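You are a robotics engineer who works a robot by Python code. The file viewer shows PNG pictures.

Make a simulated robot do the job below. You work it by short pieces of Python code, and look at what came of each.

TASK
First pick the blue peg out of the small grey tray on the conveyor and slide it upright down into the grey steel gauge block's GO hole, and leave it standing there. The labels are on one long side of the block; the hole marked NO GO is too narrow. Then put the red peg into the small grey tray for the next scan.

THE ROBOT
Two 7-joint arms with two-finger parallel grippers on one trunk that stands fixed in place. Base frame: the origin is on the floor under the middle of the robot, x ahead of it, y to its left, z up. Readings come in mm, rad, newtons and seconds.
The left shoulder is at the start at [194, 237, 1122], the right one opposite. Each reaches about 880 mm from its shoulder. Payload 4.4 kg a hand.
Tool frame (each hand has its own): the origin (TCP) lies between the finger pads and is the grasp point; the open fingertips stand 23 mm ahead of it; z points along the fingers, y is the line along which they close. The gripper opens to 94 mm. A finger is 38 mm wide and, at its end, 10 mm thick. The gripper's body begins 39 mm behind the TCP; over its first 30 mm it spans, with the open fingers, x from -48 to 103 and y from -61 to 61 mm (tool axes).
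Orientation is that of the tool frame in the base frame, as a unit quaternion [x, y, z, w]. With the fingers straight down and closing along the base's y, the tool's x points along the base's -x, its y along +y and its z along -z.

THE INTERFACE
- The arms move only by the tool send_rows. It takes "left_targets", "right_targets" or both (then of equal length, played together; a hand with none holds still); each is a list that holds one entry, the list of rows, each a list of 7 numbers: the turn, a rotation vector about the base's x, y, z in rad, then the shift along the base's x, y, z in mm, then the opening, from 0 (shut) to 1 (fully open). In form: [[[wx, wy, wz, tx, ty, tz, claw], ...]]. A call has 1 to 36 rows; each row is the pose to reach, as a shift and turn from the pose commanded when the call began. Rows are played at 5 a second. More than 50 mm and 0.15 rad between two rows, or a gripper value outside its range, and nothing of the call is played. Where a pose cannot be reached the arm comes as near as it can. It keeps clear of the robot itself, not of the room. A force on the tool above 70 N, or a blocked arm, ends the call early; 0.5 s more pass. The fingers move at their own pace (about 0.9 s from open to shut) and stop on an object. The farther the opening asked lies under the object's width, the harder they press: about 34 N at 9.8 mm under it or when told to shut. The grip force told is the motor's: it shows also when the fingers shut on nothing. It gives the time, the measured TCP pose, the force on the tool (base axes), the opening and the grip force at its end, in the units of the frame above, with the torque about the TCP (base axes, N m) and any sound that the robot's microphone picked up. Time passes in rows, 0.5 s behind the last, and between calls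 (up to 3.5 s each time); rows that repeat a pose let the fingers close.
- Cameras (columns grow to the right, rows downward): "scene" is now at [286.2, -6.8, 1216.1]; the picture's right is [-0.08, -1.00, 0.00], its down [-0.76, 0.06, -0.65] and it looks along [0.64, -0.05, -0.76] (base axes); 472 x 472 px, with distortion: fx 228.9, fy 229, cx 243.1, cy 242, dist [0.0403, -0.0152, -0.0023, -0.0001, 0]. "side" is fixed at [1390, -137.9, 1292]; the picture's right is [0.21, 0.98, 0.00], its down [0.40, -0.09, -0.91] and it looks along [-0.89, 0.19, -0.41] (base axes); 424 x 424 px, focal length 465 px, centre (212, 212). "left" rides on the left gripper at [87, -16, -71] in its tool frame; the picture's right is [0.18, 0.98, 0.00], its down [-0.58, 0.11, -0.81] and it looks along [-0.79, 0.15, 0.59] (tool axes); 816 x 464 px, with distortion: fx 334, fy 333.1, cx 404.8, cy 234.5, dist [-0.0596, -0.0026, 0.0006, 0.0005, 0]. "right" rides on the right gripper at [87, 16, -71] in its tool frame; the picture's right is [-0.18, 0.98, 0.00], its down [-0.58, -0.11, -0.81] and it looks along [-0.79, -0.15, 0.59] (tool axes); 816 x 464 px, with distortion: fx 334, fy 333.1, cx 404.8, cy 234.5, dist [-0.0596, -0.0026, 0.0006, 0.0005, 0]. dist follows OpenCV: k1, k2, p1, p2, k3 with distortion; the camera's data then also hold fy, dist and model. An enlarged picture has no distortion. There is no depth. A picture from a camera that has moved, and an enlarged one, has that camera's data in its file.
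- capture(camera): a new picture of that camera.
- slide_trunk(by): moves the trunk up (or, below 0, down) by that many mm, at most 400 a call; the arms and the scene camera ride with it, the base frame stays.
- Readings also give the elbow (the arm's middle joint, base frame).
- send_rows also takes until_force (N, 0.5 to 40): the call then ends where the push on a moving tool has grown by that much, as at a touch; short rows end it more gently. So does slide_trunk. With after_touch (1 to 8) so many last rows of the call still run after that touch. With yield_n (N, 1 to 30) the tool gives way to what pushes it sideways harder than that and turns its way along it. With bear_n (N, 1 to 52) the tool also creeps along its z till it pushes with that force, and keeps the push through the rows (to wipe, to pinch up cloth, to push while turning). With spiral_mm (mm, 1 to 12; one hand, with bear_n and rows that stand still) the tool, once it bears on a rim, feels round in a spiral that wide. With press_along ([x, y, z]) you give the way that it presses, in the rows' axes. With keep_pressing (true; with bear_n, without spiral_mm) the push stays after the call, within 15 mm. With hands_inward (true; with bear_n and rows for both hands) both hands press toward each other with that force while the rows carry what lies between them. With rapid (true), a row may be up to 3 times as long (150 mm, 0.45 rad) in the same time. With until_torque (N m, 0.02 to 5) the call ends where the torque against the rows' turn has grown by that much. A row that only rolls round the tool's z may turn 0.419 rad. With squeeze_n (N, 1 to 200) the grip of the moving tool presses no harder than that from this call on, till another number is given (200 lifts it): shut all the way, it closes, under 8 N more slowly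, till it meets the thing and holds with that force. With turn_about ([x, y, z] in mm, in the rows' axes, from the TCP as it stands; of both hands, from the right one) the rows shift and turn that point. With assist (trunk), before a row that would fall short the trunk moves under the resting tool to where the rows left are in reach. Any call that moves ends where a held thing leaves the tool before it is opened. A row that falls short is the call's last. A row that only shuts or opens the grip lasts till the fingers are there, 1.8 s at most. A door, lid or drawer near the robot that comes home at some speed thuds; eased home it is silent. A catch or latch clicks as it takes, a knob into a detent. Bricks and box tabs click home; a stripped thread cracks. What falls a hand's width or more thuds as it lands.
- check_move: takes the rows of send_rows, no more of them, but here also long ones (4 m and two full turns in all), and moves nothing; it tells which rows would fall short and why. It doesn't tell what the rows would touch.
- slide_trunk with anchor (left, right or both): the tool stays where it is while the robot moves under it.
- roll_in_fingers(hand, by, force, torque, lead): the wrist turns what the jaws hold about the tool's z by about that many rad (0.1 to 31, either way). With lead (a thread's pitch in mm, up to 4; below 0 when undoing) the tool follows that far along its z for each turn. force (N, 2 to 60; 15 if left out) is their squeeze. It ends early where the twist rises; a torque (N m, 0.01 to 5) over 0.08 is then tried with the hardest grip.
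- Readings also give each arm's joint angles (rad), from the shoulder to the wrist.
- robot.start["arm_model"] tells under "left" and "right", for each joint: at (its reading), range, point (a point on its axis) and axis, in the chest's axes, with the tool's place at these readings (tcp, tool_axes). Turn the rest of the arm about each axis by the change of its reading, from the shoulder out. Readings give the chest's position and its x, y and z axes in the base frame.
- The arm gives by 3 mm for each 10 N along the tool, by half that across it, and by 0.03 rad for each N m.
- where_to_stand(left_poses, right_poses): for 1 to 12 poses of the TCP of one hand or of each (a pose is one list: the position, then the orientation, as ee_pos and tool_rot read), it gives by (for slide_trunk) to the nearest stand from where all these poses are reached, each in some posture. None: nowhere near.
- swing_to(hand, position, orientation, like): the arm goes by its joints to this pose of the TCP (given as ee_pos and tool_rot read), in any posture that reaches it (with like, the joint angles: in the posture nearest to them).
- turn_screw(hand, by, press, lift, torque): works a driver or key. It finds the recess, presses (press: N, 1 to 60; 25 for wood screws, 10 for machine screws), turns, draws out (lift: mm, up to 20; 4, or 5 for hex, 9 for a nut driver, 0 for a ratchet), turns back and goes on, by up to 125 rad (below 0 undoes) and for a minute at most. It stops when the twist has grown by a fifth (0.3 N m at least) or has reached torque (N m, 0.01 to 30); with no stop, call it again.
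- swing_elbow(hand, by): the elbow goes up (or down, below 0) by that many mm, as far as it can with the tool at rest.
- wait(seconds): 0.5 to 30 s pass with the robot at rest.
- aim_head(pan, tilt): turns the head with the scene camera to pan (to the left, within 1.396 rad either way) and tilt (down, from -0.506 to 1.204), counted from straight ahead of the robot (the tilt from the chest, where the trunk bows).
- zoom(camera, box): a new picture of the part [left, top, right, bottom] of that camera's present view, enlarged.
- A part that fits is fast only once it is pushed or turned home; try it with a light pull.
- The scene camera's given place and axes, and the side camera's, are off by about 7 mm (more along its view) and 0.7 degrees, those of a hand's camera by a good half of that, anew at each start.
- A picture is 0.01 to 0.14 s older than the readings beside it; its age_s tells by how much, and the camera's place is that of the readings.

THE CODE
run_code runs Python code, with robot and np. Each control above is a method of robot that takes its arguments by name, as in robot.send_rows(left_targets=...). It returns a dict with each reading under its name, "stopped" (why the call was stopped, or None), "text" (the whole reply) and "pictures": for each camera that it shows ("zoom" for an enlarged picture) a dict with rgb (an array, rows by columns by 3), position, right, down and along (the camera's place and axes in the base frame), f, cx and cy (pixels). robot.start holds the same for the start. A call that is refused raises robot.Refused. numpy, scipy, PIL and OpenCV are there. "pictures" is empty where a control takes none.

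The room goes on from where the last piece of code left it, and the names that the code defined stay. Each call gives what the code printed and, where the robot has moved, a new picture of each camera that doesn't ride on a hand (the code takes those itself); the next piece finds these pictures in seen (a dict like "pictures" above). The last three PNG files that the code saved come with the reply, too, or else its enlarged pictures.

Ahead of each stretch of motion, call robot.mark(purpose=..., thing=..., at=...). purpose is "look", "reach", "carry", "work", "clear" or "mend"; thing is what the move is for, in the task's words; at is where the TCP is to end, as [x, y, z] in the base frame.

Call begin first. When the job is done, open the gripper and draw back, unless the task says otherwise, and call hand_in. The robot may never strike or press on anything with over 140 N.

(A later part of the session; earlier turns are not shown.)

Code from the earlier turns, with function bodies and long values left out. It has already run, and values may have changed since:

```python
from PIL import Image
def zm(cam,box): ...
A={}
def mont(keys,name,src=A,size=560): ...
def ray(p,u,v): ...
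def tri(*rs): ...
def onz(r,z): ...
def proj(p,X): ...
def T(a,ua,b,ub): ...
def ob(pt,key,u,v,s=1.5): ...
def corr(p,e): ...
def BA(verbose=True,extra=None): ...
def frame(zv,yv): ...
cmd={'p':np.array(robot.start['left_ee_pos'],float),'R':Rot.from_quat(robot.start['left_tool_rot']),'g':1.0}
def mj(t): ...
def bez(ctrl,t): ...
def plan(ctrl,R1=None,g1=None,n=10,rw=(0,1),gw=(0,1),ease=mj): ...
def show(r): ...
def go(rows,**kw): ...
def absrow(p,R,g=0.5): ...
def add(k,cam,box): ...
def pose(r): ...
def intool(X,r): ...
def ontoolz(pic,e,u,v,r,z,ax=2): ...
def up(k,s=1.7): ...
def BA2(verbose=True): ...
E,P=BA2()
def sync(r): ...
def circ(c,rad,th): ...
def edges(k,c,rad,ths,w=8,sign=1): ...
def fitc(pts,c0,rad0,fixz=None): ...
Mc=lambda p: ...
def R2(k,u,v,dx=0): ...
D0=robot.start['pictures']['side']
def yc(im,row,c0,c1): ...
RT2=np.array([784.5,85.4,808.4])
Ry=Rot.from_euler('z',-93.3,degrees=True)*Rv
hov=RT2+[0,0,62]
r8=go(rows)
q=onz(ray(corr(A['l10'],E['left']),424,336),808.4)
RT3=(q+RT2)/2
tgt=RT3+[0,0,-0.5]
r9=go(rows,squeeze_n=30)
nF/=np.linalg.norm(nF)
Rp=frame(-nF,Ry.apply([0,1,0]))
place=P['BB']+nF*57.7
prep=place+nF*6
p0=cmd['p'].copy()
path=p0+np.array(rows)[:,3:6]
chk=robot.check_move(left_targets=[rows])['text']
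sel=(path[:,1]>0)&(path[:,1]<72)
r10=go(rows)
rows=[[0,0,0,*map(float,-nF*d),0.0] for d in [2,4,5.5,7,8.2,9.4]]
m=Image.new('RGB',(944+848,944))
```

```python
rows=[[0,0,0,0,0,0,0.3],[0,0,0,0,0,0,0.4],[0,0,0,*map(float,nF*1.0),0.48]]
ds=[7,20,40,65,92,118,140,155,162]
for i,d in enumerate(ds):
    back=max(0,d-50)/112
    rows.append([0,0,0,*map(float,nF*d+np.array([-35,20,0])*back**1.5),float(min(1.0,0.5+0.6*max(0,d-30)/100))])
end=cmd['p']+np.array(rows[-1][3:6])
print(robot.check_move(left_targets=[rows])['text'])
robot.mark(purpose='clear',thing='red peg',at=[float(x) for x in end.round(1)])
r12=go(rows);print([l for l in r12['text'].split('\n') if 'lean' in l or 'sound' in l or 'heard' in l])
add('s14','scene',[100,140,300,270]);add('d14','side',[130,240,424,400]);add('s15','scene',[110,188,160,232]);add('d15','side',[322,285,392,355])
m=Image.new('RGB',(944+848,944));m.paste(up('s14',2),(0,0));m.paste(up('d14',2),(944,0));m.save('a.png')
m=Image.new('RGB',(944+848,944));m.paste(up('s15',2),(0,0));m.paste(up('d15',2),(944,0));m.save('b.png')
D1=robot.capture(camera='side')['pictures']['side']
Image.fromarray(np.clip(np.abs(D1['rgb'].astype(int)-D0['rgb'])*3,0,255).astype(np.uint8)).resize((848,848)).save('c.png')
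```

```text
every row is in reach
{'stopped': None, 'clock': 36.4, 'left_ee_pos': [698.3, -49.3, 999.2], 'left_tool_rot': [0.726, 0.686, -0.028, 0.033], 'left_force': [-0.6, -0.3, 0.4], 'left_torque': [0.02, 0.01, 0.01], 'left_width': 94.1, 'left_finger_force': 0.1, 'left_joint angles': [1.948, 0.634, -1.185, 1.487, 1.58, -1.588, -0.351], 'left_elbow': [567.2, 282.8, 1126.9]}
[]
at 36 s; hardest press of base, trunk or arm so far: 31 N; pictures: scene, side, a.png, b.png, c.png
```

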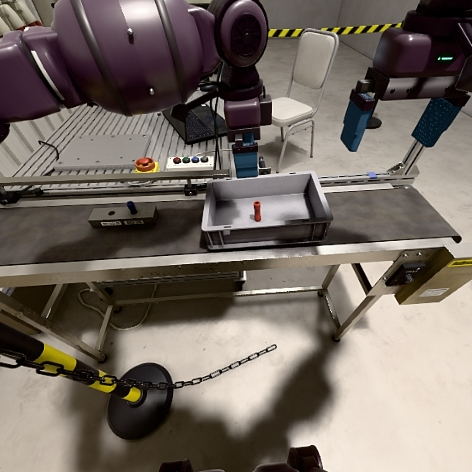

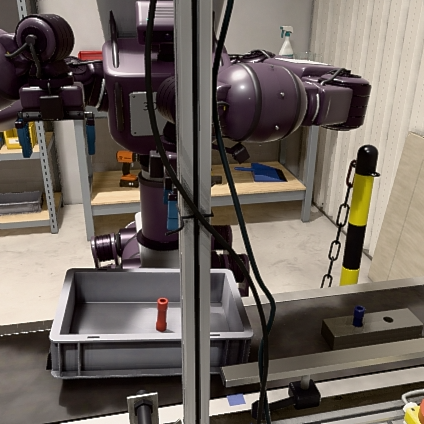

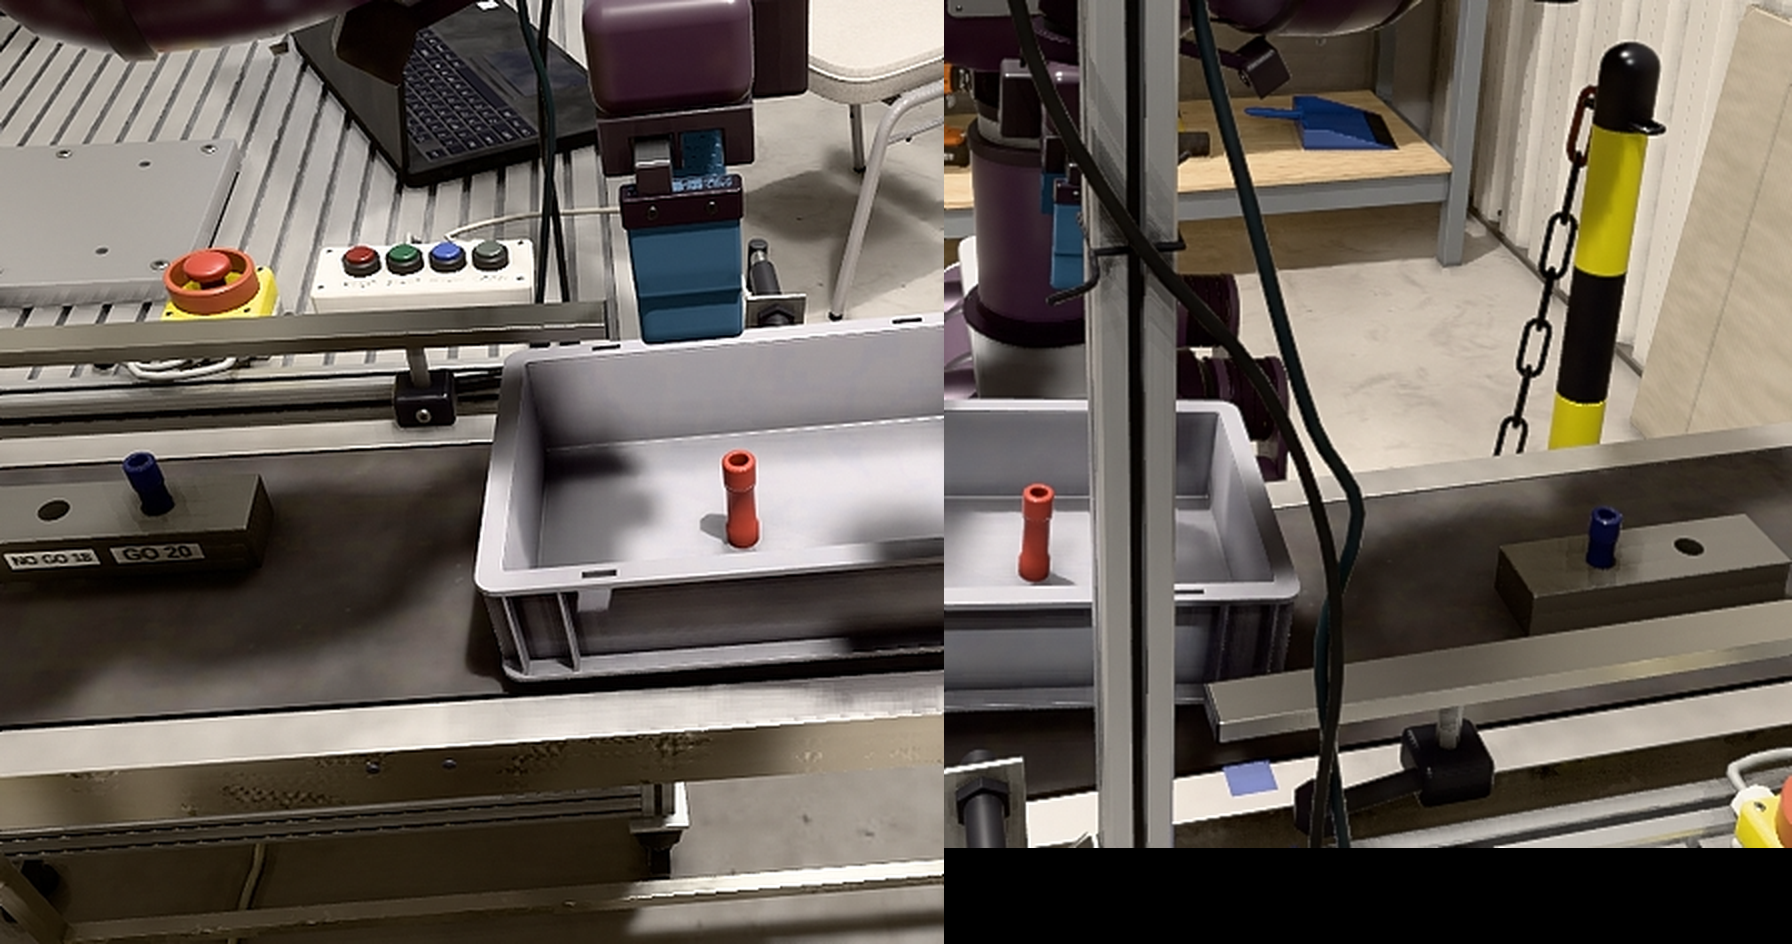

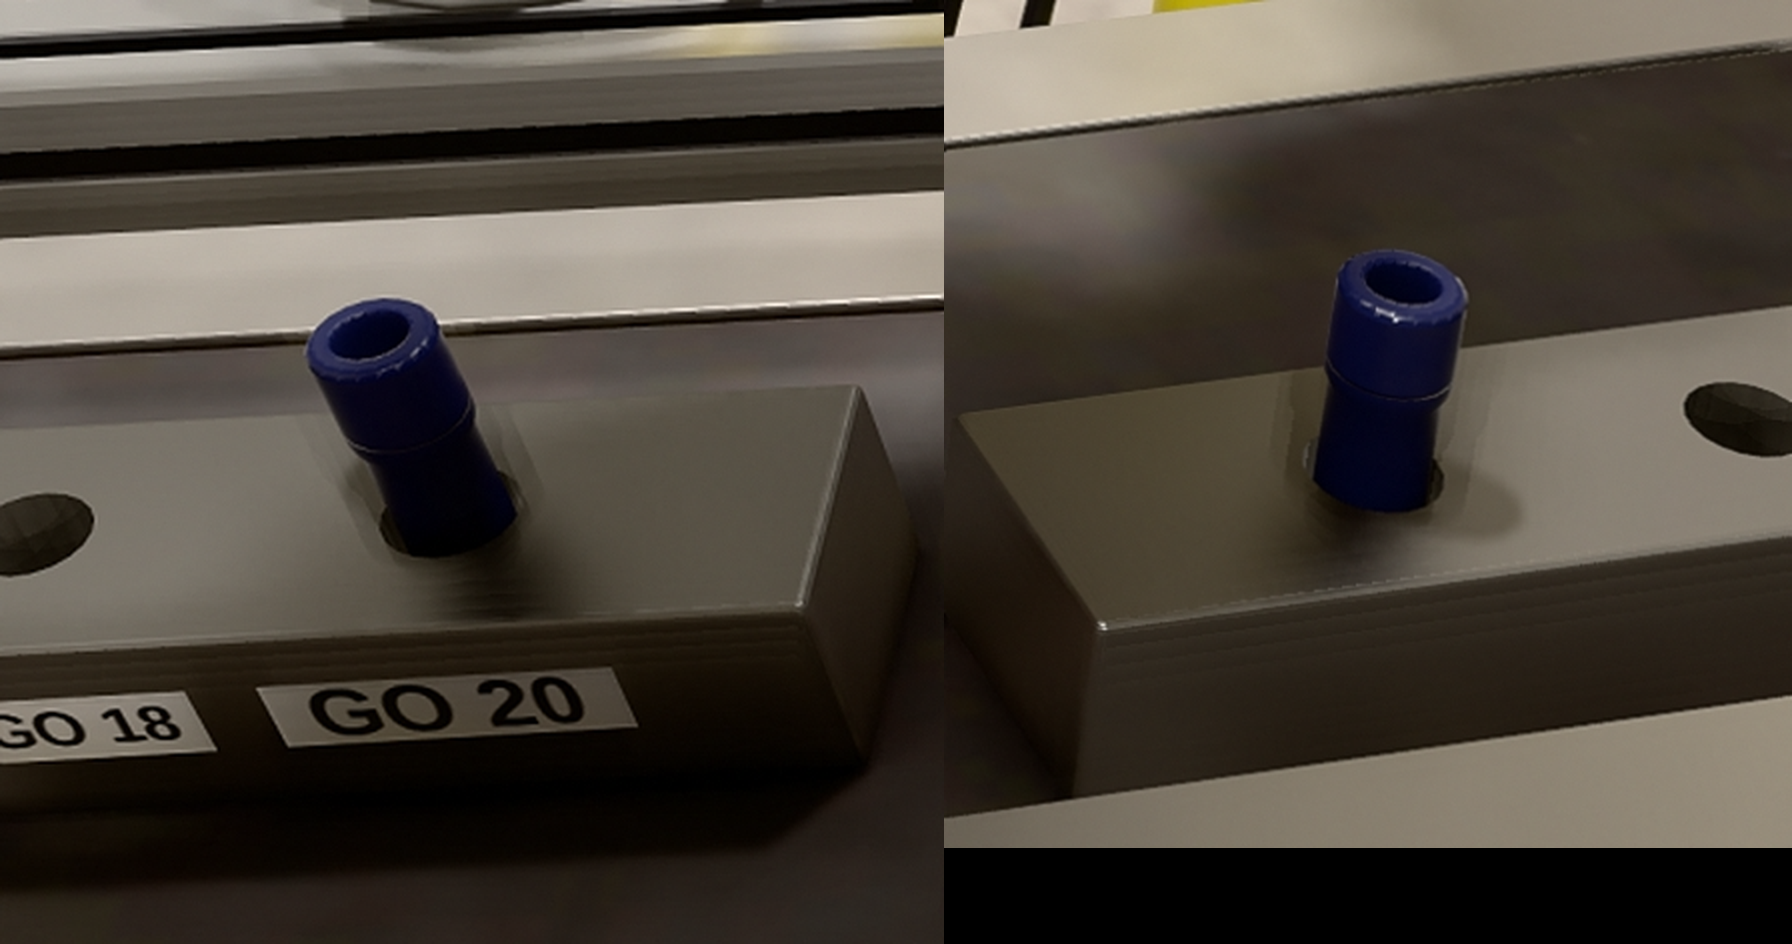

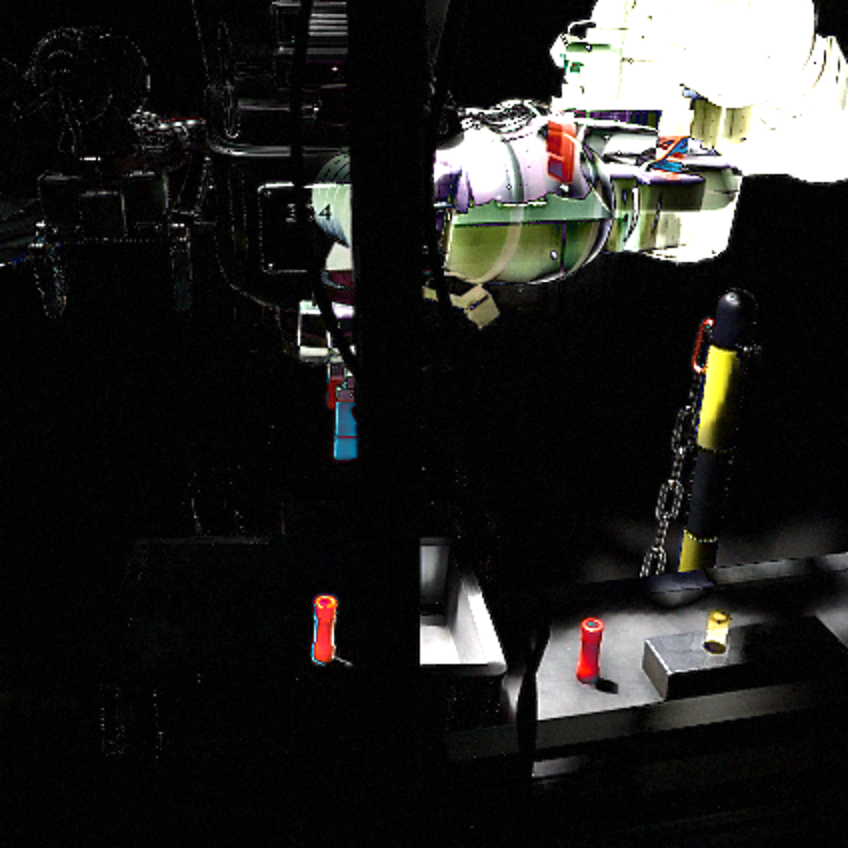

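Request:
hand_in()

```text
Handed in.
```

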